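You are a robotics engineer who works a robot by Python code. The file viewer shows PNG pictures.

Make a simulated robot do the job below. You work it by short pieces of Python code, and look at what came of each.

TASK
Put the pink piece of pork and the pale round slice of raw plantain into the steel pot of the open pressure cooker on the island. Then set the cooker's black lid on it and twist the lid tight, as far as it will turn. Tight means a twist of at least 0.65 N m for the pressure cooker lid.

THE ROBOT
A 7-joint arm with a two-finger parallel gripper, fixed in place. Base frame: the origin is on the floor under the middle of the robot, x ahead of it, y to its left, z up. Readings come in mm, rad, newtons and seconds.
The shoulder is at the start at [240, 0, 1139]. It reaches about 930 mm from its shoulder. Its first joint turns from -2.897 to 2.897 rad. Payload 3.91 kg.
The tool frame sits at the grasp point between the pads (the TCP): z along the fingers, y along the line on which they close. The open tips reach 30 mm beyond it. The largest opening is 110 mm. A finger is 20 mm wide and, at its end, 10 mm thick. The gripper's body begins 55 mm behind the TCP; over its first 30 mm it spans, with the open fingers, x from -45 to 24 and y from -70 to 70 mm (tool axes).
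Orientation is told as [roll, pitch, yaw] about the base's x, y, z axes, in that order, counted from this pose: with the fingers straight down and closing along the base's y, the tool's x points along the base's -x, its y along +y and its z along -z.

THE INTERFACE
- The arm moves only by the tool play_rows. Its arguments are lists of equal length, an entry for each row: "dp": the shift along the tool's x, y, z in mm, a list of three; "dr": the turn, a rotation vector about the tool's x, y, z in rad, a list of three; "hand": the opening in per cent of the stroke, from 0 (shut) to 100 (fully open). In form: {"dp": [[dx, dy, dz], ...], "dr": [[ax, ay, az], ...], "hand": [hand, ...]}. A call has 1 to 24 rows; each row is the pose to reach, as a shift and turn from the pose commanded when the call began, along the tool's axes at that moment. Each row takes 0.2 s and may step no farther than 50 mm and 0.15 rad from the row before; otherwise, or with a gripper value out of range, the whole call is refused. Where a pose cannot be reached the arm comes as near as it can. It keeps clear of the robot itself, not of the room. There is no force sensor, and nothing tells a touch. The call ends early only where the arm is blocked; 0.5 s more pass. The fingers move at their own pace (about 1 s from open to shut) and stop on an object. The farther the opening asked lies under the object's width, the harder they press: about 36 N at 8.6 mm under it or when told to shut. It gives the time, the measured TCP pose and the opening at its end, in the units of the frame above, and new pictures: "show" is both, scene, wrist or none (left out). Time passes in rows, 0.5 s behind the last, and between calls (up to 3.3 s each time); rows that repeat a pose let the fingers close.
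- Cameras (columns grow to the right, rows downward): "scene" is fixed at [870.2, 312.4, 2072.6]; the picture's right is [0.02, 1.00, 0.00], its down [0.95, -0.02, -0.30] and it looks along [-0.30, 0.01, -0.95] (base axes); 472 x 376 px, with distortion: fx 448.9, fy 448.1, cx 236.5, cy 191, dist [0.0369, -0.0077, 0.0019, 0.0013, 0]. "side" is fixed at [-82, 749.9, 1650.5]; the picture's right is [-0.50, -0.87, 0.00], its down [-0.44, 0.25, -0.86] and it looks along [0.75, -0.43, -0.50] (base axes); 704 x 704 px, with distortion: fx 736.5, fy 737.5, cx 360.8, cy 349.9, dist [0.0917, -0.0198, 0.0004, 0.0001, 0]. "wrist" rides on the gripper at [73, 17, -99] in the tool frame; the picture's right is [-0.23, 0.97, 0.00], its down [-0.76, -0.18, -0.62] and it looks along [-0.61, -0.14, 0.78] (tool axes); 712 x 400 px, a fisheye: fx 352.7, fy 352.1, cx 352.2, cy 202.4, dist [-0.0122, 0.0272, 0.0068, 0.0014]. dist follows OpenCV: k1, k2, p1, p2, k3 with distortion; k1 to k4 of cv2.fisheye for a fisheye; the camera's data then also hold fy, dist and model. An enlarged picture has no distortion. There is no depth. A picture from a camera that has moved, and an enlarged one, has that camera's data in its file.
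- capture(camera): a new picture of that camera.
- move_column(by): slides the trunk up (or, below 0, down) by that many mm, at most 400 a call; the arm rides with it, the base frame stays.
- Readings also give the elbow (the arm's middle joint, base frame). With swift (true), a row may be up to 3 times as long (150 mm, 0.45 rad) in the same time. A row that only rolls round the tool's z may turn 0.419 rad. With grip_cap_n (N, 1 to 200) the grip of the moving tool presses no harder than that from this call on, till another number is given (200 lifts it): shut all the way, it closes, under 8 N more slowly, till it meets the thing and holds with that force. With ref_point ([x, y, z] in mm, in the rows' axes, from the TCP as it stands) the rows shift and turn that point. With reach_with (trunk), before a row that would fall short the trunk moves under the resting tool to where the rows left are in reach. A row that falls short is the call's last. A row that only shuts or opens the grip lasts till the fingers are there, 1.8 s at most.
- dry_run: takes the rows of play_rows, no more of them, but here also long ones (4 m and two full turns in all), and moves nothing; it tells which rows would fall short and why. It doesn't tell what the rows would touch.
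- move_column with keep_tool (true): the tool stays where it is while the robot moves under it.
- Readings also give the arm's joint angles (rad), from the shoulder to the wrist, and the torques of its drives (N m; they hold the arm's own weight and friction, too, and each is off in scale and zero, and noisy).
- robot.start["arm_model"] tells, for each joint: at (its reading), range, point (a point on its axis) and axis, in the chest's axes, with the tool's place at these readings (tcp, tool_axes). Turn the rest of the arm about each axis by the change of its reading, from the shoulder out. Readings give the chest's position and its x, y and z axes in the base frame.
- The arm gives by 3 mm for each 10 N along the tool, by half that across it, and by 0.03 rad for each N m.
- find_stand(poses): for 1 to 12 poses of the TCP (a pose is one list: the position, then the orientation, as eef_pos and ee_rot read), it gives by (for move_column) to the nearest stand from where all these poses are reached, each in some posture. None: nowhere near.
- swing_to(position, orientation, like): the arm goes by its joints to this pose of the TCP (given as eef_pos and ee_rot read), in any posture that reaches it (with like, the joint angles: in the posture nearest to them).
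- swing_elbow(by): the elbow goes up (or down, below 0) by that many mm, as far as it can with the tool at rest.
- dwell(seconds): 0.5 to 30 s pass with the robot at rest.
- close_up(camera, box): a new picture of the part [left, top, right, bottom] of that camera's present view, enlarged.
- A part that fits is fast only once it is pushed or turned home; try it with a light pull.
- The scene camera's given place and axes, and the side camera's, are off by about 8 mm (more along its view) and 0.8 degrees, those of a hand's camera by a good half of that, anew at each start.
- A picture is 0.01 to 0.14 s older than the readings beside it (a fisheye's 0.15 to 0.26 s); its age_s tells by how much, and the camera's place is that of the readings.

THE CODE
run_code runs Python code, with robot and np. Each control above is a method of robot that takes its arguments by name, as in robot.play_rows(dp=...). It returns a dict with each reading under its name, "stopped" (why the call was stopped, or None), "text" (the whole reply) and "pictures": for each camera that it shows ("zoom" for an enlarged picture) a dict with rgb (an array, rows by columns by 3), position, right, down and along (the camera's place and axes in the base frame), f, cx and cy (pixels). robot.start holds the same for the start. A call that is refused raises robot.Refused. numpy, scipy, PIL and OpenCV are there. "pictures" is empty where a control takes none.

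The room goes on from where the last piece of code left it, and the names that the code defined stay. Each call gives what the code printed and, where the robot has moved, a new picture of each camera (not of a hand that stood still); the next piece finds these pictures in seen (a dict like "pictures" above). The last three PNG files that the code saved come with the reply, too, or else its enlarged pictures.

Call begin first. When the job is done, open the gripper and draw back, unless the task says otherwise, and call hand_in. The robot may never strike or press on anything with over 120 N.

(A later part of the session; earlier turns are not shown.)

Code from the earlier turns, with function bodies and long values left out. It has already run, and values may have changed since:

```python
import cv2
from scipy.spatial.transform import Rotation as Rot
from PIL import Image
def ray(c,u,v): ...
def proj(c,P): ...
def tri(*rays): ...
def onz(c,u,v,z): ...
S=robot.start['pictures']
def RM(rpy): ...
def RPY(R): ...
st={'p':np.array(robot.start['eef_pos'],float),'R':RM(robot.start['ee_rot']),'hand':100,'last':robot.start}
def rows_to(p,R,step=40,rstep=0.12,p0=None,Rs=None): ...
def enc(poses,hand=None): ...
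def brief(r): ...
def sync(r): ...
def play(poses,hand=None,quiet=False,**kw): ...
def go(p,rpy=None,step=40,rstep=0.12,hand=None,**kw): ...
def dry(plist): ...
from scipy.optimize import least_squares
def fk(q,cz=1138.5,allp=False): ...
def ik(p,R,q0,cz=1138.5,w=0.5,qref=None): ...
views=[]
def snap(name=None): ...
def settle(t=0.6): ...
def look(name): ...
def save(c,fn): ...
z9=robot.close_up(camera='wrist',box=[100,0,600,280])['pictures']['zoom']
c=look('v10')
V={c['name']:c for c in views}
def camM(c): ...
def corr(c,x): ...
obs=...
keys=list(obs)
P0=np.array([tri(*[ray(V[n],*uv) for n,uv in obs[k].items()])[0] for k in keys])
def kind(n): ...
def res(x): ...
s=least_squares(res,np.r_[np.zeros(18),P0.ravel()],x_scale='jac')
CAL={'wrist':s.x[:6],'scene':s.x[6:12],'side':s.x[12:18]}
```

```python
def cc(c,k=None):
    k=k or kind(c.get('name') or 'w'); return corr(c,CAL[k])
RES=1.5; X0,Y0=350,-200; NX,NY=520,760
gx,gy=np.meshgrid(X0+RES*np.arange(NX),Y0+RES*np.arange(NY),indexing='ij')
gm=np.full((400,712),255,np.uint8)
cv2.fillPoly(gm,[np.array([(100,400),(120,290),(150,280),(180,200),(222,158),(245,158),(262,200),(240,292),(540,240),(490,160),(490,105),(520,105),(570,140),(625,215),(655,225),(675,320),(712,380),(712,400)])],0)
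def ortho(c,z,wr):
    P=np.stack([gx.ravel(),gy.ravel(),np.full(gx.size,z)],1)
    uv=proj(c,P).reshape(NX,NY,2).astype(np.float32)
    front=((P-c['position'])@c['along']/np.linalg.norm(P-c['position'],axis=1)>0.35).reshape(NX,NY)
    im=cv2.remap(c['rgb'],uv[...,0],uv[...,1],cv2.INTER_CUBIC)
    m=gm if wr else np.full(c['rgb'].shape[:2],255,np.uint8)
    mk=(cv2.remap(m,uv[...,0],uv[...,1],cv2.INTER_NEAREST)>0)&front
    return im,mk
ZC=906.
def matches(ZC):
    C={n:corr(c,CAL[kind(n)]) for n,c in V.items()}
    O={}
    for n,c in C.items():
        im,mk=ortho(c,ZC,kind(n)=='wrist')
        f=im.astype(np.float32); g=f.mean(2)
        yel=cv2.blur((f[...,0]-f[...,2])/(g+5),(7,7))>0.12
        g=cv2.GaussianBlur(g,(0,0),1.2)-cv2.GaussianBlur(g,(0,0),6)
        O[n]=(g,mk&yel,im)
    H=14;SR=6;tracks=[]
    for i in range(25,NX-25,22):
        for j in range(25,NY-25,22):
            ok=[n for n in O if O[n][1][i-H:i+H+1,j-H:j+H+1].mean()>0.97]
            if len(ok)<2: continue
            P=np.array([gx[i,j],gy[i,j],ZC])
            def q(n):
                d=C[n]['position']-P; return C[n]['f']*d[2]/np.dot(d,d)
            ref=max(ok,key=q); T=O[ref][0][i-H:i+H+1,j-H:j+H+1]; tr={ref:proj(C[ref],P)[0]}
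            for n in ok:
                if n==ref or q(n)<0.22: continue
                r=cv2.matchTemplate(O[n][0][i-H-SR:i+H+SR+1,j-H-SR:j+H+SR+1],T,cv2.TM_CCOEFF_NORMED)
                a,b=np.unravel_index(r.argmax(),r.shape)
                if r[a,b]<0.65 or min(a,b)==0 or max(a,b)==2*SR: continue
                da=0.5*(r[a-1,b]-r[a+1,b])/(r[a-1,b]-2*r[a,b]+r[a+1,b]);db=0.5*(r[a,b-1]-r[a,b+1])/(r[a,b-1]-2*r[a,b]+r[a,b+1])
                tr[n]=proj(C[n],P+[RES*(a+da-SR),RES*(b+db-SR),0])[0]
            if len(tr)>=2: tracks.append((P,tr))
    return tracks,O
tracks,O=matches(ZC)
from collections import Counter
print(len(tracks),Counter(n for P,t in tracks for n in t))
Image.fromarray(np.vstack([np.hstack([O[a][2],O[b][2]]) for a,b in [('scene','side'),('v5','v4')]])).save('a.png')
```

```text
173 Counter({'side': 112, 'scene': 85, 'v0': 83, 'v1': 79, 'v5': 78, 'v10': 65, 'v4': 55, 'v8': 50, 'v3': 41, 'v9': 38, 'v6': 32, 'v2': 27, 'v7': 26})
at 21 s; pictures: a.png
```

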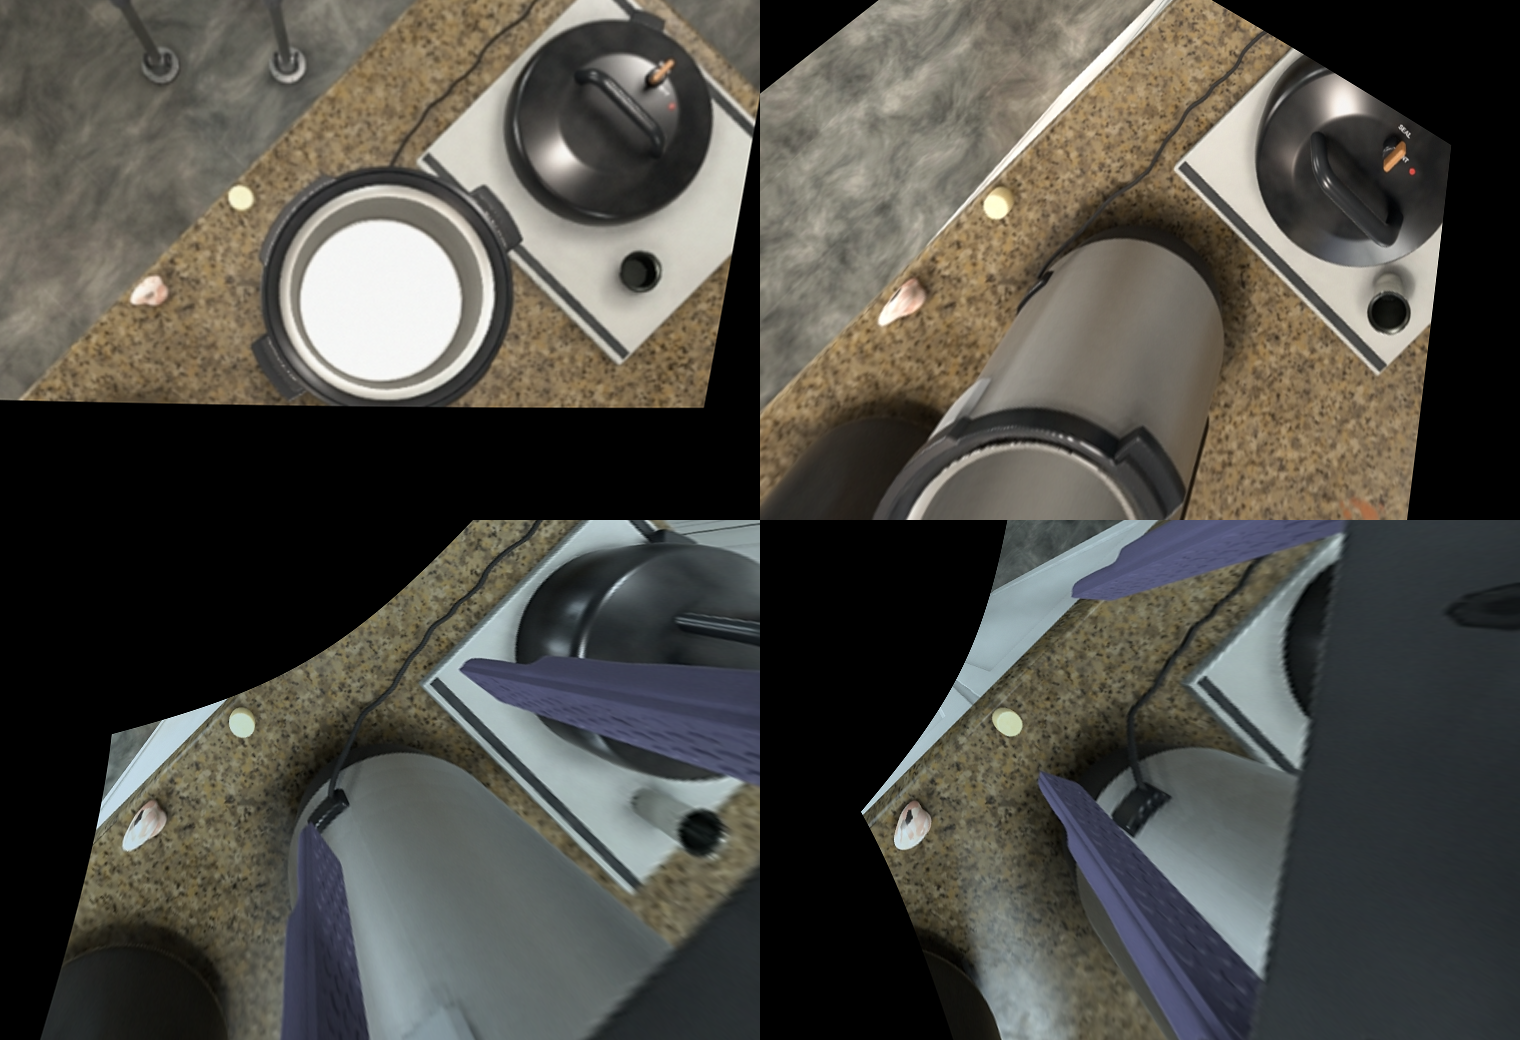

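```python
from scipy.sparse import lil_matrix
names=list(V); wn=[n for n in names if kind(n)=='wrist']
def adj_view(c,cal,e):
    d=corr(c,cal)
    if e is None: return d
    Rr=Rot.from_rotvec(e[3:]).as_matrix()
    d['position']=c['tp']+Rr@(d['position']-c['tp'])+e[:3]
    for a in('right','down','along'): d[a]=Rr@d[a]
    return d
def run_ba(tracks):
    byv={n:([i for i,(P,t) in enumerate(tracks) if n in t],np.array([t[n] for P,t in tracks if n in t])) for n in names}
    rays0={}
    nW=len(wn)
    def cams(x): return {n:adj_view(V[n],x[{'wrist':0,'scene':6,'side':12}[kind(n)]:][:6],x[19+6*wn.index(n):][:6] if n in wn else None) for n in names}
    loc={}
    for n in names:
        M=camM(V[n]); loc[n]=np.array([M.T@ray(V[n],*uv)[1] for uv in byv[n][1]])
    def f(x):
        C=cams(x); z=x[18]; acc=np.zeros((len(tracks),3));W=np.zeros(len(tracks))
        for n in names:
            D=loc[n]@camM(C[n]).T; t=(z-C[n]['position'][2])/D[:,2]; Q=C[n]['position']+D*t[:,None]
            w=(C[n]['f']*D[:,2]/t)**2; acc[byv[n][0]]+=Q*w[:,None];W[byv[n][0]]+=w
        P=acc/W[:,None]; out=[]
        for n in names: out.append(((proj(C[n],P[byv[n][0]])-byv[n][1])/0.35).ravel())
        Pk=x[19+6*nW:].reshape(-1,3)
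        for i,k in enumerate(keys):
            for n,uv in obs[k].items(): out.append((proj(C[n],Pk[i])[0]-uv)/(4 if k=='pork' else 1.2))
        return np.concatenate(out)
    def prior(x):
        e=x[19:19+6*nW].reshape(-1,6)
        return np.r_[x[:3]/4,x[3:6]/0.007,x[6:9]/8,x[9:12]/0.014,x[12:15]/8,x[15:18]/0.014,(e[:,:3]/0.7).ravel(),(e[:,3:]/0.002).ravel()]
    def g(x):
        r=f(x); r=np.sign(r)*np.sqrt(2*4*(np.sqrt(1+r*r/4)-1)); return np.r_[r,prior(x)]
    x0=np.r_[CAL['wrist'],CAL['scene'],CAL['side'],ZC,np.zeros(6*nW),s.x[18:]]
    o=least_squares(g,x0,x_scale='jac',max_nfev=25)
    cov=np.linalg.inv(o.jac.T@o.jac)
    print('med res px',np.median(abs(f(o.x)))*0.35)
    return o.x,cams(o.x),np.sqrt(np.diag(cov))
x,CV,sd=run_ba(tracks)
np.set_printoptions(suppress=True,linewidth=160)
print(x[:18].reshape(3,6).round(4),x[18]);print(sd[:19].round(4));print(x[19:19+6*len(wn)].reshape(-1,6).round(4));print(dict(zip(keys,x[19+6*len(wn):].reshape(-1,3).round(1).tolist())))
CAL={'wrist':x[:6],'scene':x[6:12],'side':x[12:18]};ZC=x[18]
```

```text
med res px 0.04291768029264631
[[ -5.1722  -1.04    -0.5317  -0.0011  -0.0019  -0.0014]
 [  1.5047  -2.5059 -13.5614   0.0079  -0.0141   0.0018]
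 [ -6.4541   0.3702   3.2983   0.0006  -0.0019   0.005 ]] 910.0675779404861
[0.5869 1.6018 1.3439 0.0009 0.0013 0.0011 3.4493 2.731  2.1657 0.0022 0.0028 0.0015 1.5062 2.1602 1.5417 0.0008 0.0014 0.0009 2.1572]
[[-0.7089  0.053   0.4857  0.0006 -0.0001  0.0008]
 [ 0.6308 -0.6919 -0.8973 -0.0013  0.0018 -0.0003]
 [-0.1315 -0.2115 -0.3722 -0.0005 -0.0008  0.0001]
 [-0.4076  1.2142 -0.5748  0.0007  0.0004 -0.    ]
 [ 0.0363 -1.0322  0.5586 -0.0013 -0.0004  0.0004]
 [ 0.9515 -0.1459  0.9322 -0.0007 -0.0006 -0.0008]
 [ 0.1307 -0.3856 -0.0229  0.0015  0.0003 -0.001 ]
 [ 0.0563  0.2556  0.1216  0.002  -0.0013 -0.0004]
 [-0.3014 -0.0395 -0.238   0.0007  0.0016 -0.0001]
 [ 0.1835  0.5737 -0.4192 -0.0015  0.      0.001 ]
 [-0.495   0.3662  0.3368  0.0006 -0.0005  0.0004]]
{'pl': [647.8, 162.1, 919.5], 'A': [594.4, 423.8, 918.3], 'B': [895.5, 726.4, 921.6], 'red': [534.2, 775.3, 988.2], 'cup': [761.9, 742.8, 955.8], 'pork': [790.2, 26.1, 923.3]}
at 21 s; pictures: none, as the robot has not moved
```

```python
from scipy.ndimage import map_coordinates
def zoomcal(z,k,e_of=None):
    # enlarged picture: same axes as the base camera?
    return corr(z,CAL[k])
print(z9['along'],V['v9']['along'],z9['f'],z9['cx'],z9['cy'])
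def circ(c,n=120,a=None):
    a=np.linspace(0,2*np.pi,n,endpoint=False) if a is None else a
    return np.stack([c[0]+c[3]*np.cos(a),c[1]+c[3]*np.sin(a),np.full(len(a),float(c[2]))],1)
def overlay(c,curves,fn=None,scale=2,box=None):
    im=cv2.resize(c['rgb'],None,fx=scale,fy=scale,interpolation=cv2.INTER_CUBIC).copy()
    cols=[(255,0,0),(0,255,0),(0,160,255),(255,255,0),(255,0,255),(0,255,255)]
    for i,P in enumerate(curves):
        for u,v in proj(c,P):
            if abs(u)<3000 and abs(v)<3000: cv2.circle(im,(int(round((u+.5)*scale-.5)),int(round((v+.5)*scale-.5))),1,cols[i%6],-1)
    if box: im=im[int(box[1]*scale):int(box[3]*scale),int(box[0]*scale):int(box[2]*scale)]
    if fn: Image.fromarray(im).save(fn)
    return im
def fitpts(data,c0,fix={}):
    def f(p):
        p=p.copy()
        for k,v in fix.items(): p[k]=v
        out=[]
        P=circ(p,720)
        for c,uv in data:
            Q=proj(c,P); uv=np.array(uv,float)
            i=np.linalg.norm(uv[:,None]-Q[None],axis=2).argmin(1)
            T=Q[(i+1)%720]-Q[i-1];T/=np.linalg.norm(T,axis=1)[:,None]
            d=uv-Q[i]; out.append(d[:,0]*T[:,1]-d[:,1]*T[:,0])
        return np.concatenate(out)
    o=least_squares(f,np.array(c0,float),loss='soft_l1',f_scale=0.5)
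    p=o.x.copy()
    for k,v in fix.items(): p[k]=v
    return p,np.median(abs(o.fun))
def edges(c,cir,pol,sr=4,wr=False,ang=None,thr=8):
    a=np.linspace(0,2*np.pi,180,endpoint=False) if ang is None else ang
    Q=proj(c,circ(cir,a=a));Q2=proj(c,circ(cir,a=a+0.01));Qo=proj(c,circ(np.array(cir)+[0,0,0,1],a=a))
    T=Q2-Q;T/=np.linalg.norm(T,axis=1)[:,None];N=np.stack([T[:,1],-T[:,0]],1);N*=np.sign(((Qo-Q)*N).sum(1))[:,None]
    g=cv2.GaussianBlur(c['rgb'].astype(np.float32).mean(2),(0,0),0.7);h,w=g.shape;out=[]
    ts=np.arange(-sr,sr+.01,0.25)
    for q,n in zip(Q,N):
        if not(sr+2<q[0]<w-sr-2 and sr+2<q[1]<h-sr-2): continue
        if wr and gm[int(q[1]),int(q[0])]==0: continue
        pr=map_coordinates(g,[q[1]+ts*n[1],q[0]+ts*n[0]],order=3); d=np.gradient(pr,0.25)*pol
        i=d.argmax()
        if d[i]>thr and 0<i<len(ts)-1: out.append(q+ts[i]*n)
    return out
def fitcirc(ns,c0,pol,fix={},srs=(6,3,2)):
    c=np.array(c0,float)
    for sr in srs:
        data=[(CV[n],edges(CV[n],c,pol,sr,kind(n)=='wrist')) for n in ns]; data=[d for d in data if len(d[1])]
        c,m=fitpts(data,c,fix)
    print(c.round(1),m.round(2),[len(d[1]) for d in data]); return c
c0,m=fitpts([(CV['scene'],[(205,300),(268,240),(333,303),(270,371)]),(CV['side'],[(202,325),(290,283),(381,320),(290,367)]),(CV['v9'],[(231,100),(375,213),(538,90)]),(CV['v8'],[(64,145),(140,80),(311,200)])],[810,370,1130,125])
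print(c0,m)
flange=fitcirc(['scene','side','v8','v9','v10','v7'],c0,-1)
inner=fitcirc(['scene','side','v8','v9','v10','v7'],flange-[0,0,0,13],1,srs=(4,2,2))
bott=fitcirc(['scene','v8','v9'],[flange[0],flange[1],960,108],-1,srs=(8,4,2))
cur=[circ(flange),circ(inner),circ(bott),circ(flange+[0,0,0,28])]
overlay(CV['side'],cur,'a.png',3,[170,250,430,510]);overlay(CV['v8'],cur,'b.png',2);overlay(CV['scene'],cur,'c.png',4,[180,216,360,376]);
```

```text
[ 0.7551  0.2486 -0.6067] [ 0.7551  0.2486 -0.6067] 362.6 360.3 451.5
[ 805.15326561  367.2714188  1140.20773443  129.90875165] 0.2898954016226626
[ 805.   366.8 1141.2  129.7] 0.24 [180, 180, 153, 129, 44, 80]
[ 804.8  366.6 1136.4  117.3] 0.25 [180, 180, 120, 128, 34, 95]
[805.6 367.  980.4 113.6] 0.21 [180, 26, 78]
at 21 s; pictures: a.png, b.png, c.png
```

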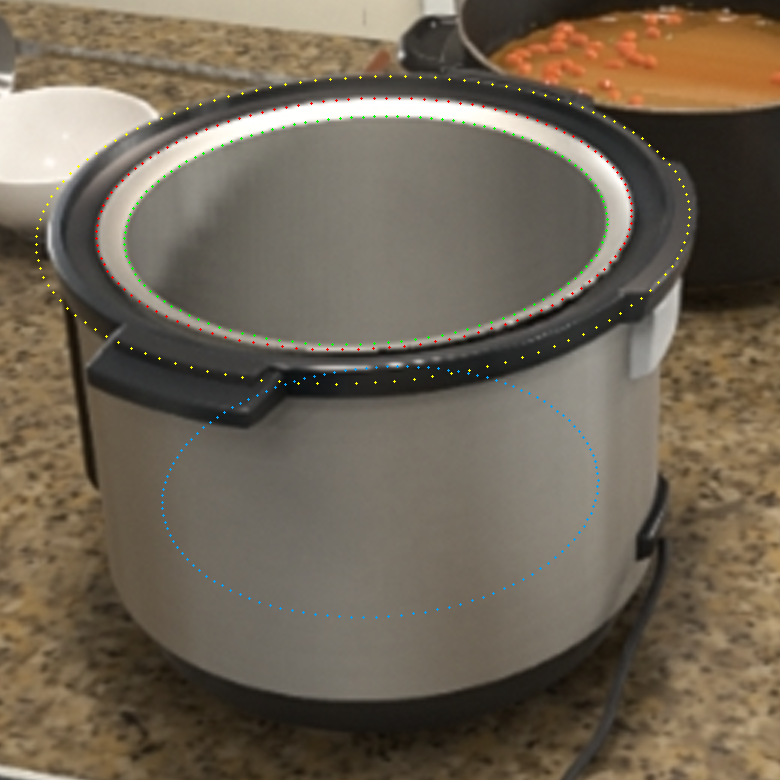

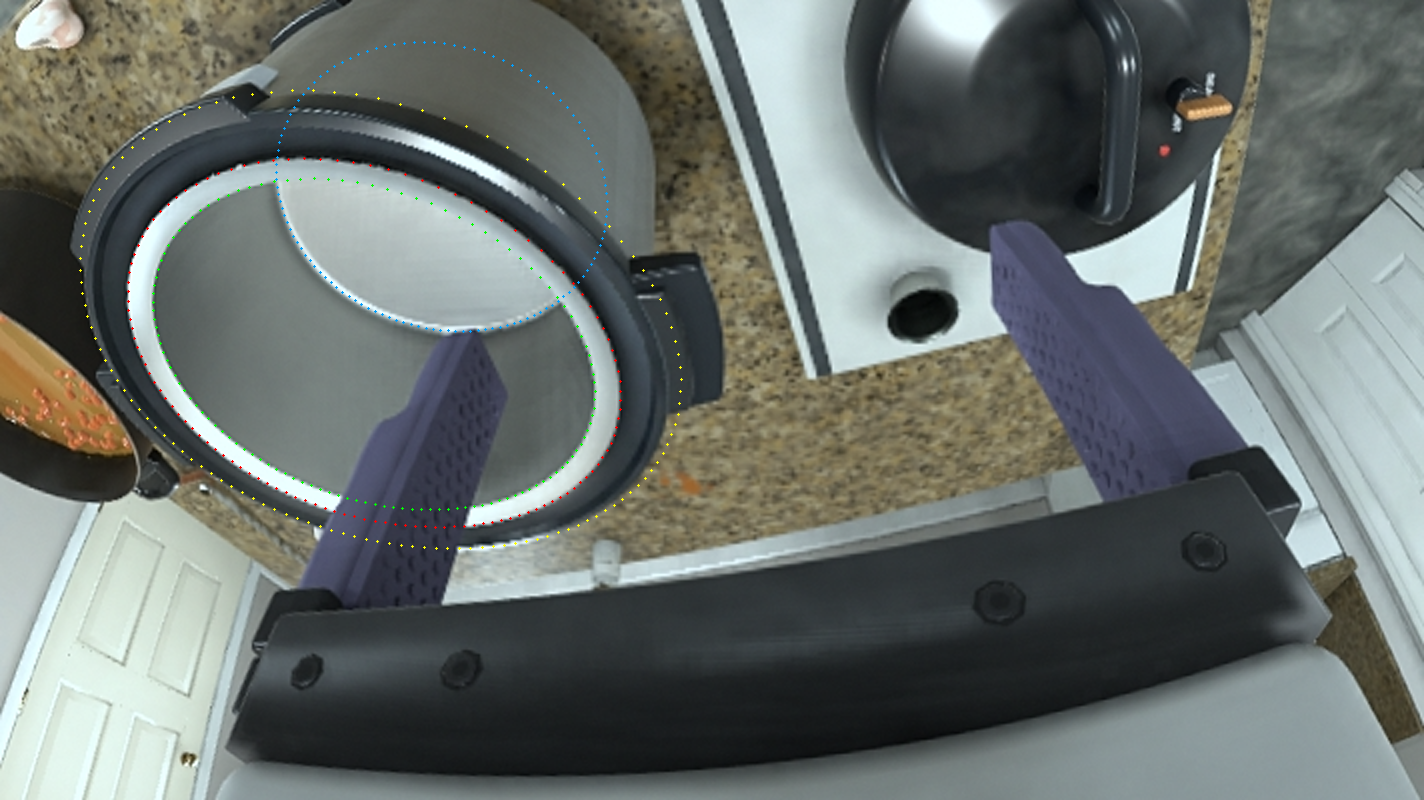

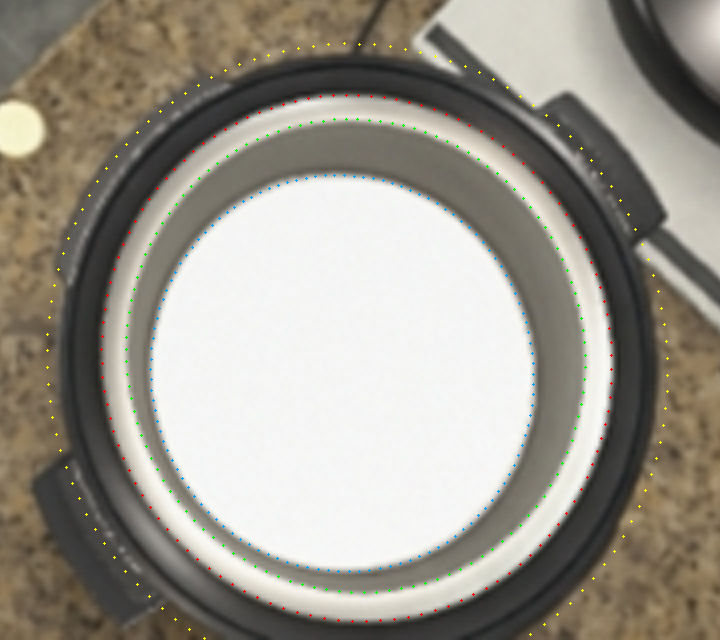

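```python
CK=np.array([805.,366.7])
dry([([760,40,1060],[0,0,-0.4]),([780,40,1020],[0,0,-1.1]),([790,26,945],[0,0,-1.1])])
go([740,40,1150],[0,0,-0.4])
go([770,20,1020],[0,0,-0.2]); c=look('p1'); 
zp1=robot.close_up(camera='wrist',box=[270,60,450,240])['pictures']['zoom']
go([785,35,1020],[0,0,-1.1]); c=look('p2')
zp2=robot.close_up(camera='wrist',box=[270,60,450,240])['pictures']['zoom']
```

```text
every row is in reach
t 22.0 pos [739.4, 39.0, 1150.7] rot [0.0, -0.001, -0.401] w 110.1 stop None
   q [0.775, 1.855, -1.262, 1.616, -1.26, 1.85, -1.81] tau [-0.98, 15.97, 8.31, -1.91, -0.03, -0.02, 0.17] elbow [506.5, -215.7, 1243.3] chest 1133.6
   err [-0.6 -1.   0.7] [-0.    -0.001 -0.001]
t 23.2 pos [770.0, 20.0, 1018.7] rot [-0.003, 0.002, -0.203] w 110.1 stop None
   q [0.801, 1.726, -1.48, 1.656, -1.405, 1.649, -2.07] tau [-0.77, 16.69, 9.02, -1.11, 0.03, -0.01, 0.15] elbow [511.2, -230.4, 1191.0] chest 1133.5
   err [ 0.   0.  -1.3] [-0.003  0.003 -0.003]
p1 [770.0, 20.0, 1019.1] [-0.003, 0.002, -0.205] [ 0.   0.  -0.9]
t 25.8 pos [785.3, 35.5, 1019.5] rot [-0.002, 0.0, -1.102] w 110.1 stop None
   q [0.745, 1.772, -1.532, 1.593, -1.372, 1.606, -1.183] tau [-0.99, 17.13, 8.72, -1.87, 0.1, 0.04, 0.12] elbow [522.9, -212.4, 1204.5] chest 1133.4
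   err [ 0.3  0.5 -0.5] [-0.001  0.002 -0.002]
p2 [785.3, 35.1, 1019.7] [-0.001, -0.004, -1.102] [ 0.3  0.1 -0.3]
at 26 s; pictures: scene, wrist, side, 058_zoom.png, 062_zoom.png
```

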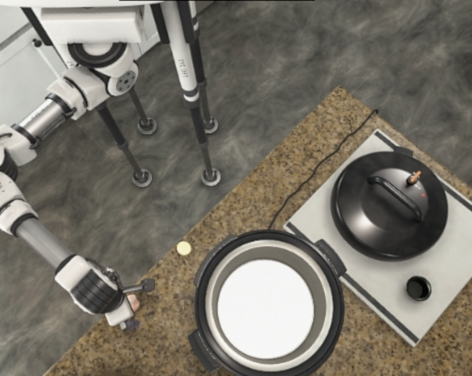

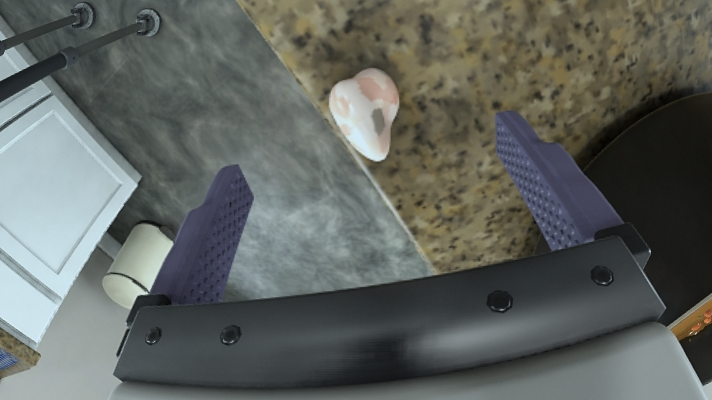

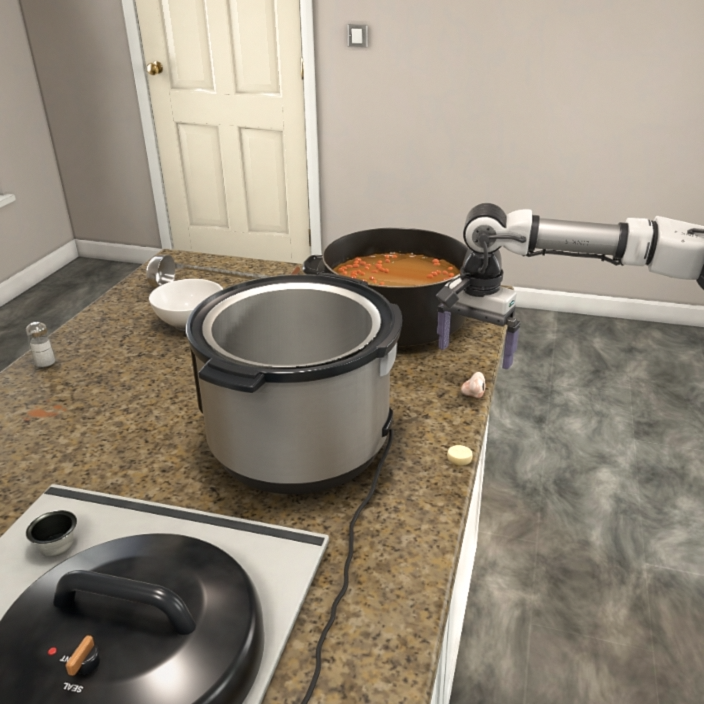

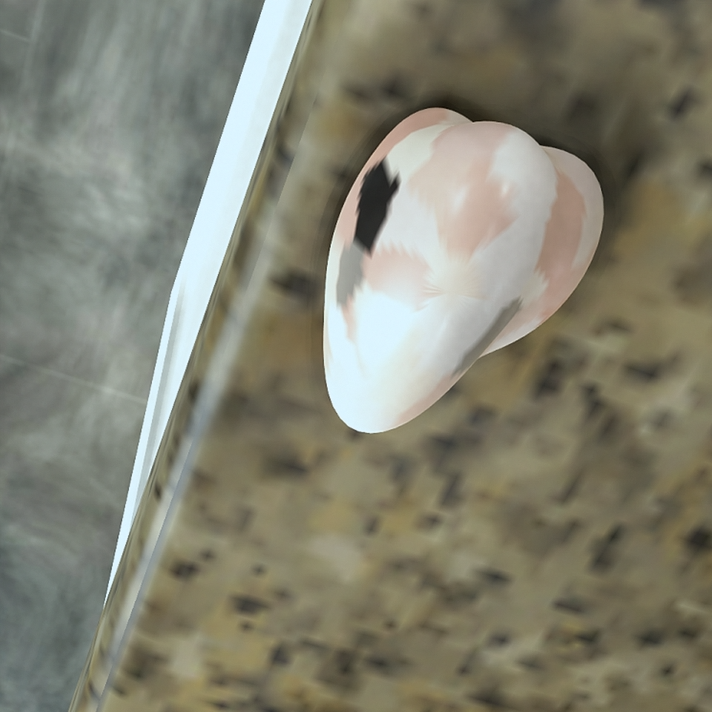

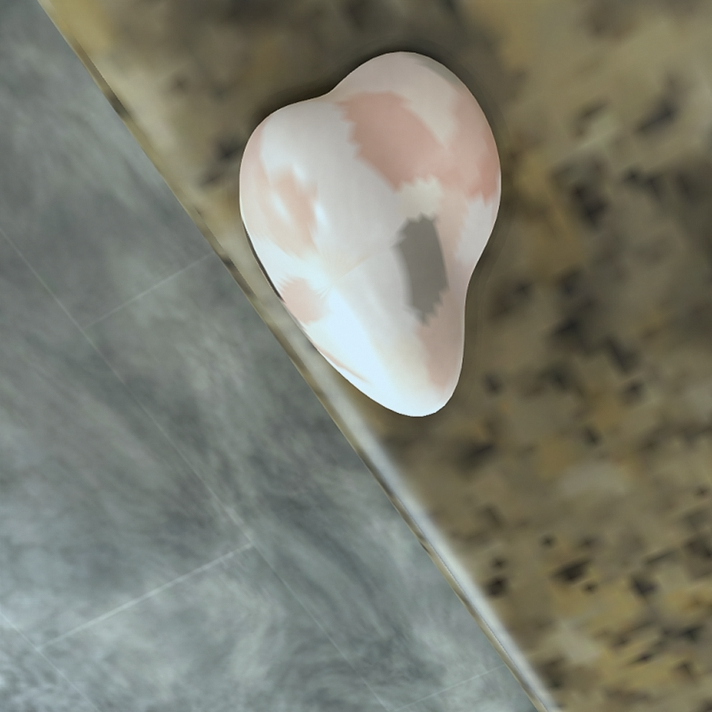

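```python
from scipy.ndimage import binary_fill_holes,label,binary_closing
zs=robot.close_up(camera='side',box=[420,350,540,480])['pictures']['zoom']
def segm(c,P,rad):
    u,v=proj(c,P)[0]; im=c['rgb'].astype(np.float32)
    d=np.linalg.norm(P-c['position']); R=rad*c['f']/d
    yy,xx=np.mgrid[:im.shape[0],:im.shape[1]]
    near=(xx-u)**2+(yy-v)**2<R*R
    m=near&(im[...,0]>135)&(im[...,2]>0.68*im[...,0])&(im[...,0]>=im[...,2]-35)&((im[...,0]>im[...,1]+3)|(im.min(2)>175))
    l,n=label(m); k=np.bincount(l[l>0]).argmax(); m=(l==k)
    pts=np.argwhere(m)[:,::-1].astype(np.int32); h=np.zeros(m.shape,np.uint8); cv2.fillConvexPoly(h,cv2.convexHull(pts),1)
    return h
Pp=np.array([790,26,925.])
cs=[corr(zp1,CAL['wrist']),corr(zp2,CAL['wrist']),corr(zs,CAL['side']),CV['scene'],CV['v4'],CV['v5'],CV['v10'],CV['v2']]
G=np.stack(np.meshgrid(np.arange(750,830,1.),np.arange(-15,70,1.),np.arange(910,965,1.),indexing='ij'),-1);ins=np.ones(G.shape[:3],bool)
tiles=[]
for c in cs:
    m=segm(c,Pp,38); 
    if 'dist' in c: m=cv2.dilate(m,np.ones((3,3),np.uint8))
    uv=np.round(proj(c,G.reshape(-1,3))).astype(int)
    ok=m[np.clip(uv[:,1],0,m.shape[0]-1),np.clip(uv[:,0],0,m.shape[1]-1)].reshape(ins.shape)>0; ins&=ok
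    u,v=proj(c,Pp)[0];R=int(45*c['f']/np.linalg.norm(Pp-c['position']))
    im=c['rgb'].copy(); cv2.drawContours(im,cv2.findContours(m,cv2.RETR_EXTERNAL,cv2.CHAIN_APPROX_NONE)[0],-1,(0,255,0),1)
    tiles.append(cv2.resize(im[max(0,int(v)-R):int(v)+R,max(0,int(u)-R):int(u)+R],(250,250)))
Hh=G[ins];print(Hh.min(0),Hh.max(0),Hh.mean(0))
hm=(ins*(G[...,2]-909)).max(2)
top=cv2.resize(cv2.applyColorMap((hm*6).clip(0,255).astype(np.uint8),cv2.COLORMAP_JET)[...,::-1],(500,500),interpolation=cv2.INTER_NEAREST)
Image.fromarray(np.hstack([np.vstack([np.hstack(tiles[:4]),np.hstack(tiles[4:])]),top])).save('a.png')
for yaw in np.arange(-1.6,1.6,0.2):
    y=np.array([-np.sin(yaw),np.cos(yaw),0]);xx=np.array([np.cos(yaw),np.sin(yaw),0]);t=Hh@y
    a=Hh[t<t.min()+1].mean(0);b=Hh[t>t.max()-1].mean(0)
    print(round(yaw,1),'w',round(np.ptp(t),1),'contact along',round((a-Hh.mean(0))@xx,1),round((b-Hh.mean(0))@xx,1),'z',a[2].round(),b[2].round())
```

```text
[762.  -1. 910.] [810.  46. 961.] [786.77603292  24.10594115 928.72715523]
-1.6 w 48.9 contact along -8.0 12.1 z 944.0 917.0
-1.4 w 47.5 contact along -8.7 2.1 z 938.0 913.0
-1.2 w 45.1 contact along -12.8 4.8 z 937.0 912.0
-1.0 w 40.9 contact along -13.5 8.6 z 935.0 911.0
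-0.8 w 36.4 contact along -7.1 9.7 z 931.0 911.0
-0.6 w 34.9 contact along 2.6 -4.8 z 928.0 911.0
-0.4 w 37.3 contact along 13.7 -5.4 z 927.0 912.0
-0.2 w 42.1 contact along 20.3 -6.3 z 924.0 917.0
-0.0 w 47.0 contact along 18.2 -10.8 z 923.0 933.0
0.2 w 54.6 contact along 17.4 -12.0 z 921.0 944.0
0.4 w 60.0 contact along 11.7 -8.8 z 920.0 947.0
0.6 w 63.1 contact along 5.3 -3.8 z 920.0 949.0
0.8 w 63.6 contact along -1.4 0.3 z 920.0 951.0
1.0 w 61.9 contact along -8.1 4.1 z 920.0 953.0
1.2 w 58.5 contact along -13.8 7.2 z 920.0 953.0
1.4 w 52.9 contact along -17.9 7.7 z 919.0 949.0
at 26 s; pictures: a.png
```

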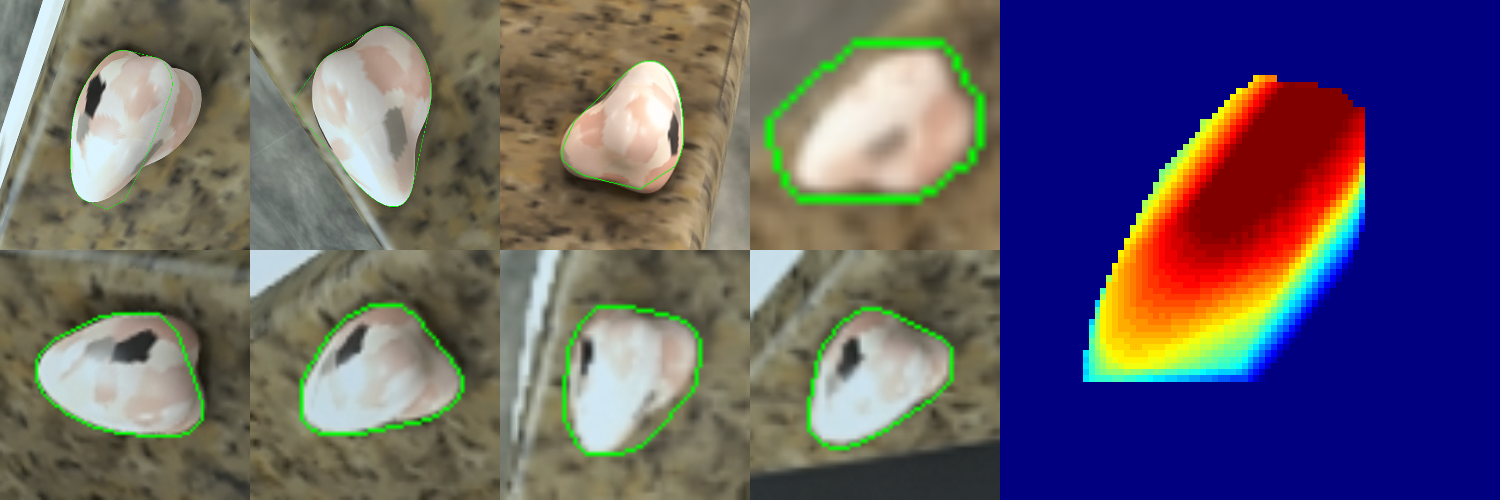

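```python
polys=[[(435,107),(455,110),(472,121),(505,122),(527,132),(543,146),(570,152),(595,172),(604,205),(597,250),(570,300),(530,335),(485,355),(450,392),(405,424),(372,434),(345,425),(328,390),(323,330),(328,255),(345,195),(380,142),(410,114)],
[(402,51),(440,62),(475,95),(497,145),(501,200),(488,245),(470,280),(464,340),(458,390),(440,412),(415,417),(385,407),(335,368),(285,308),(250,245),(239,190),(245,148),(265,115),(300,101),(330,91),(365,62)],
[(345,118),(362,124),(375,145),(381,185),(381,215),(372,240),(357,256),(342,261),(315,253),(280,247),(258,237),(250,215),(256,192),(275,172),(297,158),(315,134),(330,122)]]
ins=np.ones(G.shape[:3],bool)
for i,c in enumerate(cs):
    if i<3:
        m=np.zeros(c['rgb'].shape[:2],np.uint8);cv2.fillPoly(m,[np.array(polys[i],np.int32)],1);m=cv2.dilate(m,np.ones((7,7),np.uint8))
    else: m=cv2.dilate(segm(c,Pp,38),np.ones((3,3),np.uint8))
    uv=np.round(proj(c,G.reshape(-1,3))).astype(int)
    ins&=m[np.clip(uv[:,1],0,m.shape[0]-1),np.clip(uv[:,0],0,m.shape[1]-1)].reshape(ins.shape)>0
Hh=G[ins];print(Hh.min(0),Hh.max(0),Hh.mean(0))
t=[]
for z in (2,7,12,17,22,27,32,37):
    t.append(cv2.resize(np.pad(ins[:,:,z].astype(np.uint8)*255,1,constant_values=100),None,fx=4,fy=4,interpolation=cv2.INTER_NEAREST))
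Image.fromarray(np.vstack([np.hstack(t[:4]),np.hstack(t[4:])])).save('a.png')
H2=Hh[Hh[:,2]<940]
for yaw in np.arange(-1.8,1.0,0.2):
    y=np.array([-np.sin(yaw),np.cos(yaw),0]);xx=np.array([np.cos(yaw),np.sin(yaw),0]);t=H2@y
    a=H2[t<t.min()+1].mean(0);b=H2[t>t.max()-1].mean(0)
    print(round(yaw,1),'w',round(np.ptp(t),1),'mid',round((t.max()+t.min())/2-H2.mean(0)@y,1),'contact along',round((a-H2.mean(0))@xx,1),round((b-H2.mean(0))@xx,1),'z',a[2].round(),b[2].round())
print(H2.mean(0))
```

```text
[766.  -1. 910.] [811.  53. 960.] [788.55098255  26.12856386 927.81428193]
-1.8 w 52.2 mid -0.0 contact along -9.1 19.7 z 936.0 922.0
-1.6 w 45.2 mid -0.9 contact along -7.5 23.7 z 930.0 922.0
-1.4 w 44.0 mid -0.6 contact along -6.2 -2.0 z 925.0 914.0
-1.2 w 42.6 mid -0.1 contact along -6.3 -2.7 z 924.0 914.0
-1.0 w 42.2 mid 0.9 contact along -4.6 -3.3 z 924.0 915.0
-0.8 w 41.2 mid 1.5 contact along -2.2 -5.1 z 925.0 917.0
-0.6 w 43.2 mid 2.3 contact along 1.5 -8.9 z 927.0 920.0
-0.4 w 45.7 mid 2.9 contact along 10.3 -7.2 z 927.0 922.0
-0.2 w 50.0 mid 1.9 contact along 17.0 -5.3 z 925.0 924.0
-0.0 w 54.0 mid 0.2 contact along 14.6 -0.8 z 924.0 924.0
0.2 w 58.3 mid -1.1 contact along 13.8 -0.6 z 922.0 928.0
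0.4 w 60.5 mid -2.2 contact along 8.0 -0.1 z 921.0 933.0
0.6 w 61.6 mid -2.6 contact along 1.6 -1.1 z 921.0 937.0
0.8 w 61.5 mid -2.2 contact along -4.9 -0.4 z 921.0 938.0
[790.0410309   25.78291709 924.2116775 ]
at 26 s; pictures: a.png
```

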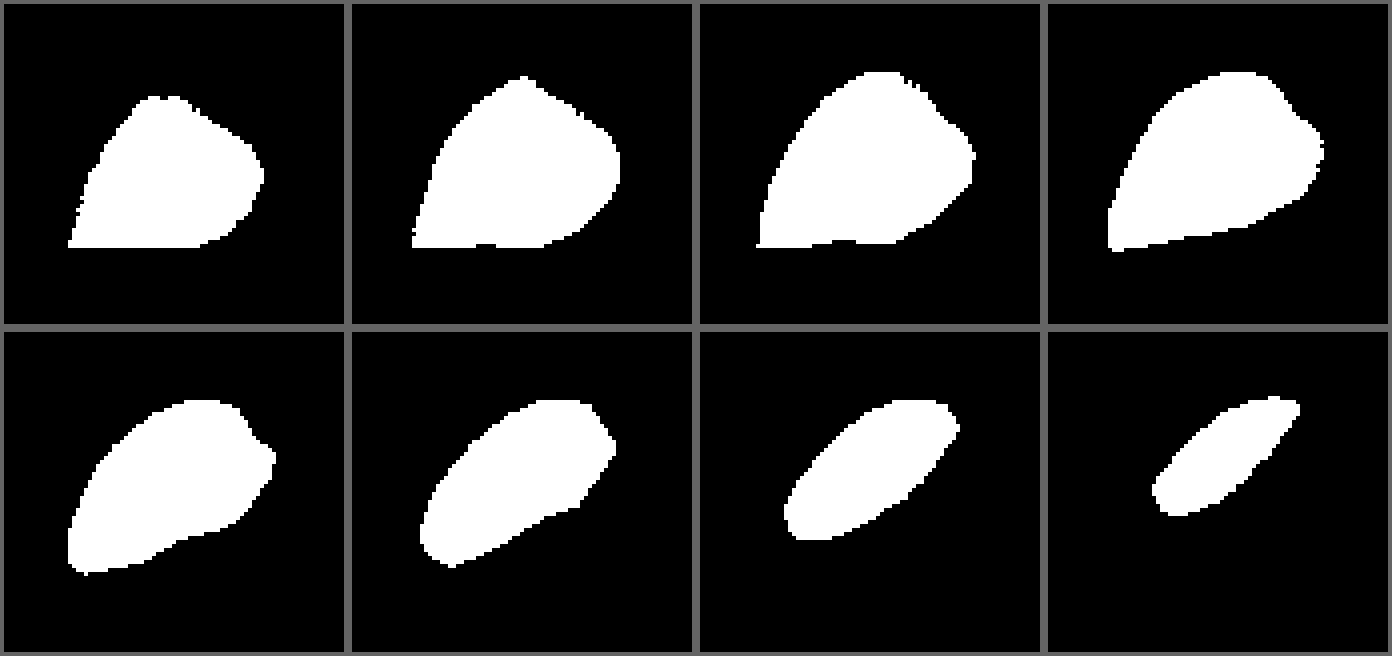

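```python
r=robot.move_column(by=30,keep_tool=True); brief(r); sync(r)
go([788.8,29.3,990],[0,0,-0.9],hand=70)
r=settle();print(r['eef_pos'])
go([788.8,29.3,944],[0,0,-0.9],step=12)
c=look('p3')
zz=robot.close_up(camera='side',box=[410,290,550,430])
```

```text
t 27.5 pos [785.4, 35.0, 1019.1] rot [-0.001, -0.004, -1.102] w 110.1 stop None
   q [0.747, 1.73, -1.566, 1.611, -1.414, 1.573, -1.176] tau [-1.56, 16.62, 8.67, -1.54, 0.02, 0.01, 0.07] elbow [524.7, -217.1, 1219.7] chest 1161.3
t 28.5 pos [786.5, 29.1, 989.9] rot [-0.002, 0.0, -0.897] w 76.9 stop None
   q [0.756, 1.684, -1.595, 1.614, -1.456, 1.541, -1.389] tau [-1.3, 17.37, 9.0, -0.88, 0.05, 0.05, 0.16] elbow [522.9, -221.0, 1203.9] chest 1161.4
   err [-2.3 -0.2 -0.1] [-0.001  0.002  0.003]
[786.5, 29.2, 990.1]
t 30.4 pos [788.7, 31.4, 945.1] rot [0.0, 0.003, -0.901] w 76.9 stop None
   q [0.747, 1.628, -1.656, 1.613, -1.515, 1.482, -1.384] tau [-0.91, 16.75, 8.77, -0.52, 0.0, -0.05, 0.1] elbow [526.9, -217.5, 1176.8] chest 1161.4
   err [-0.1  2.1  1.1] [ 0.002  0.002 -0.001]
p3 [788.7, 31.1, 945.0] [0.0, 0.002, -0.897] [-0.1  1.8  1. ]
at 31 s; pictures: scene, wrist, side, 071_zoom.png
```

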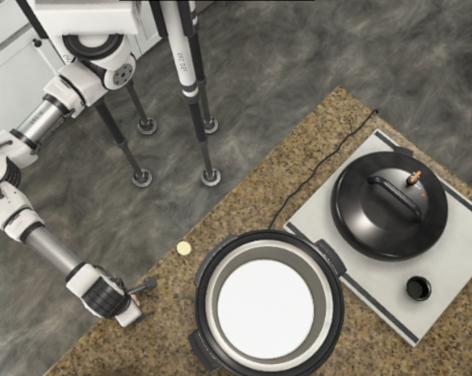

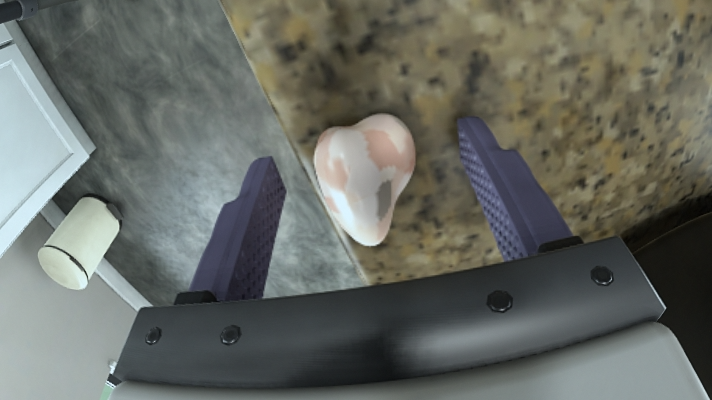

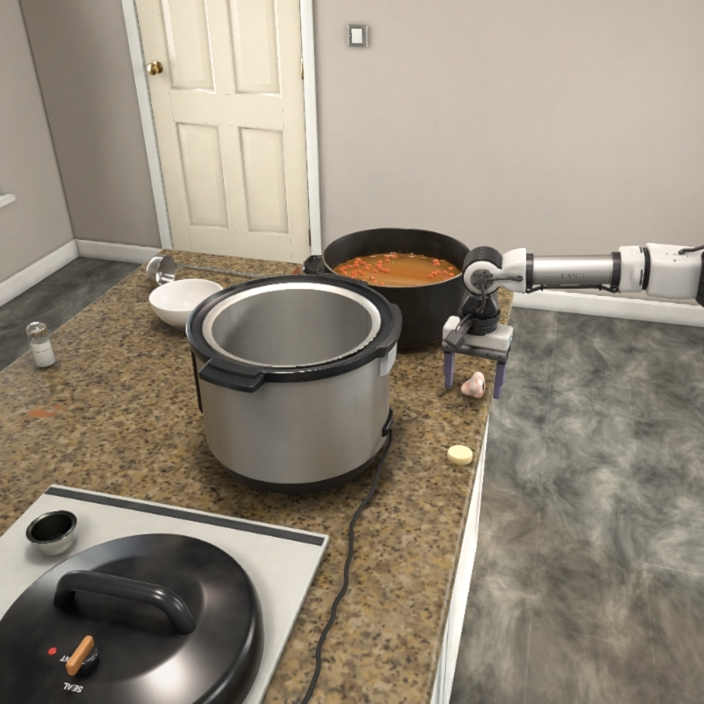

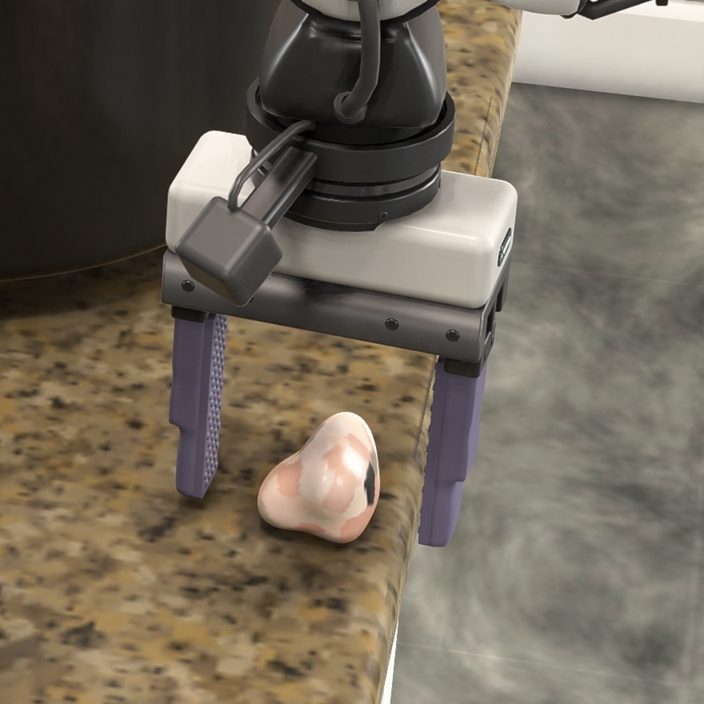

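```python
def grip(h,n=6,**kw): return play([(st['p'],st['R'])]*n,hand=h,**kw)
go([788.3,27.5,942.5],[0,0,-0.9],step=12)
play([(st['p'],st['R'])]*6,hand=[62,56,50,45,40,36],grip_cap_n=14)
grip(0,3,grip_cap_n=14)
zz=robot.close_up(camera='side',box=[410,290,550,430])
go([792,31,965],step=8)
r=settle();brief(r)
zz=robot.close_up(camera='side',box=[410,290,550,430])
```

```text
t 31.4 pos [788.2, 28.2, 941.9] rot [0.002, 0.002, -0.897] w 76.9 stop None
   q [0.752, 1.625, -1.66, 1.613, -1.518, 1.478, -1.388] tau [-1.29, 16.8, 8.84, -0.43, 0.05, -0.03, 0.08] elbow [527.8, -217.1, 1176.0] chest 1161.4
   err [-0.1  0.7 -0.6] [ 0.003 -0.     0.003]
t 34.0 pos [788.2, 28.2, 942.0] rot [0.002, 0.002, -0.897] w 40.9 stop None
   q [0.752, 1.625, -1.66, 1.613, -1.518, 1.478, -1.388] tau [-1.31, 17.06, 8.75, -0.77, 0.07, 0.07, 0.11] elbow [527.8, -217.1, 1176.0] chest 1161.4
   err [-0.1  0.7 -0.5] [ 0.003 -0.     0.003]
t 34.8 pos [788.2, 28.2, 942.0] rot [0.002, 0.002, -0.897] w 40.0 stop None
   q [0.752, 1.625, -1.66, 1.613, -1.518, 1.478, -1.388] tau [-1.3, 16.96, 8.89, -0.78, 0.04, 0.04, 0.11] elbow [527.8, -217.1, 1176.0] chest 1161.4
   err [-0.1  0.7 -0.5] [ 0.003 -0.     0.003]
t 35.8 pos [791.3, 30.4, 965.6] rot [0.002, 0.003, -0.897] w 40.0 stop None
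   q [0.742, 1.653, -1.63, 1.6, -1.487, 1.508, -1.391] tau [-1.34, 17.44, 9.08, -1.11, 0.05, 0.05, 0.12] elbow [529.7, -215.3, 1187.3] chest 1161.4
   err [-0.7 -0.6  0.6] [0.004 0.    0.003]
t 36.4 pos [791.4, 30.2, 965.5] rot [0.002, 0.002, -0.897] w 40.0 stop None
   q [0.742, 1.653, -1.63, 1.6, -1.487, 1.506, -1.391] tau [-1.27, 17.01, 9.02, -0.94, 0.07, 0.04, 0.12] elbow [529.7, -215.3, 1187.3] chest 1161.4
at 36 s; pictures: scene, wrist, side, 076_zoom.png, 079_zoom.png
```

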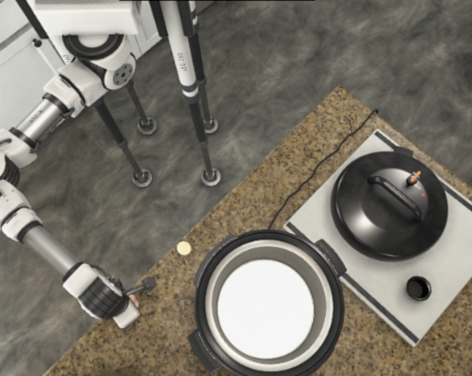

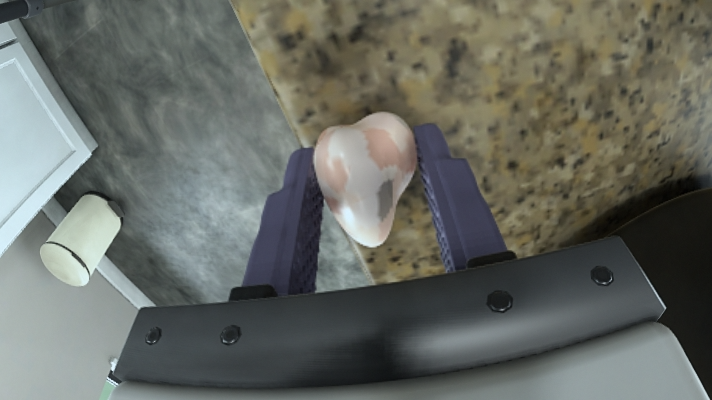

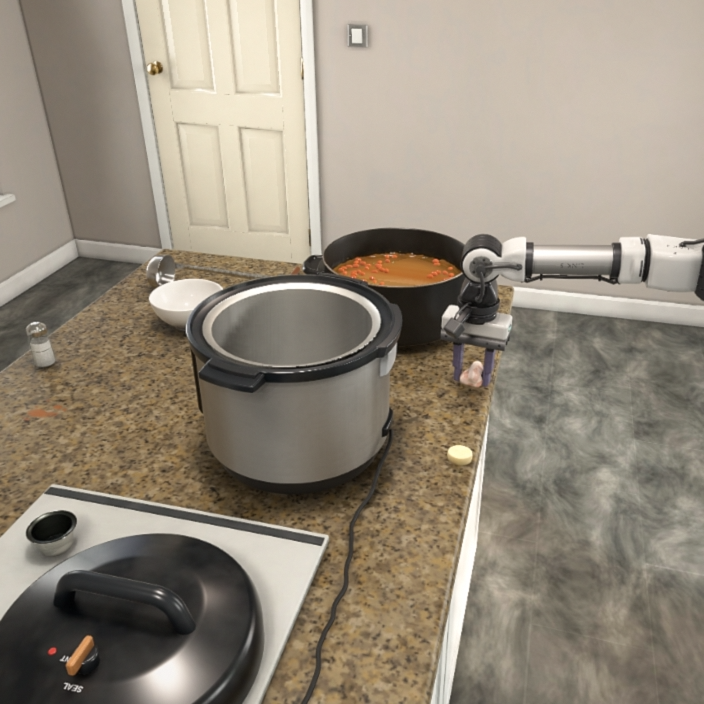

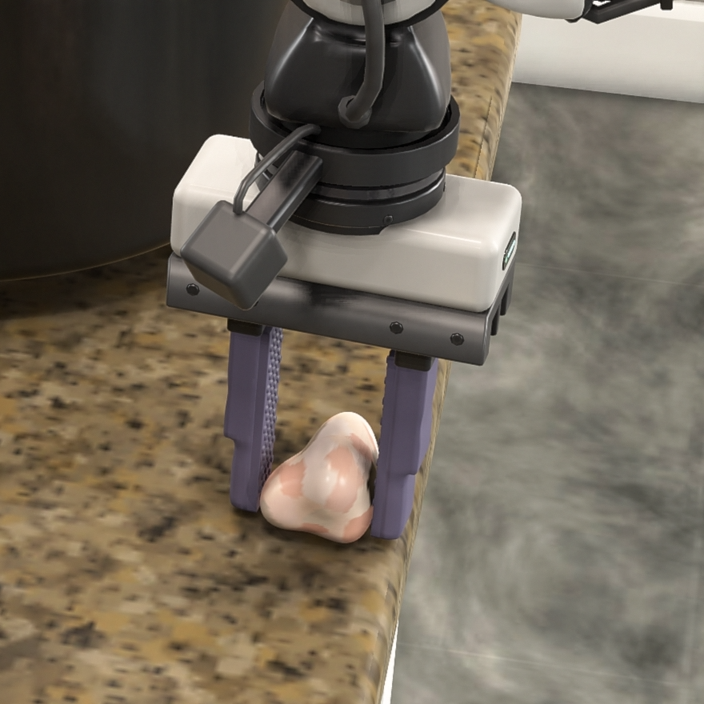

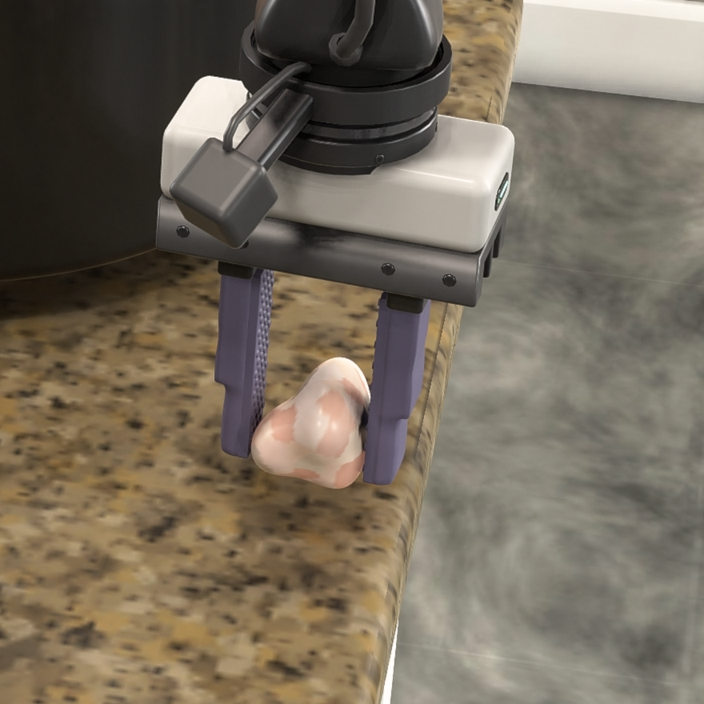

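```python
dry([([800,45,1100],[0,0,-0.9]),([790,60,1205],[0,0,-0.9]),([790,335,1205],[0,0,-0.9]),([800,345,1150],[0,0,-0.9]),([812,353,1080],[0,0,-0.9]),([812,353,1012],[0,0,-0.9])])
go([800,45,1080],step=25); go([790,60,1205],step=25)
go([790,335,1205],step=25)
r=go([803,347,1150],step=20)
```

```text
every row is in reach
t 37.8 pos [798.2, 44.6, 1080.5] rot [0.002, 0.003, -0.897] w 40.0 stop None
   q [0.693, 1.799, -1.496, 1.503, -1.344, 1.658, -1.415] tau [-1.78, 17.81, 8.99, -1.62, 0.16, 0.12, 0.16] elbow [534.5, -198.6, 1246.8] chest 1161.3
   err [-1.8 -0.4  0.5] [0.004 0.    0.003]
t 39.5 pos [790.1, 58.8, 1205.3] rot [-0.001, 0.005, -0.897] w 40.0 stop None
   q [0.632, 1.96, -1.374, 1.351, -1.218, 1.833, -1.438] tau [-1.73, 17.25, 7.72, -2.59, 0.02, 0.11, 0.06] elbow [528.7, -166.2, 1306.5] chest 1161.3
   err [ 0.1 -1.2  0.3] [0.003 0.004 0.003]
t 42.1 pos [787.1, 333.3, 1205.3] rot [0.001, 0.001, -0.896] w 40.0 stop None
   q [-0.099, 1.965, -1.541, 0.833, -1.288, 1.852, -1.265] tau [-1.16, 20.76, 6.33, -1.8, 0.14, -0.04, 0.15] elbow [568.0, 67.5, 1299.7] chest 1161.4
   err [-2.9 -1.7  0.3] [ 0.001 -0.     0.004]
t 43.1 pos [800.8, 346.5, 1149.1] rot [0.002, 0.002, -0.901] w 40.0 stop None
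   q [-0.12, 1.885, -1.58, 0.827, -1.328, 1.775, -1.272] tau [-1.66, 20.91, 6.16, -2.0, 0.04, -0.06, 0.07] elbow [573.8, 75.2, 1274.3] chest 1161.4
   err [-2.2 -0.5 -0.9] [ 0.003 -0.    -0.001]
at 43 s; pictures: scene, wrist, side
```

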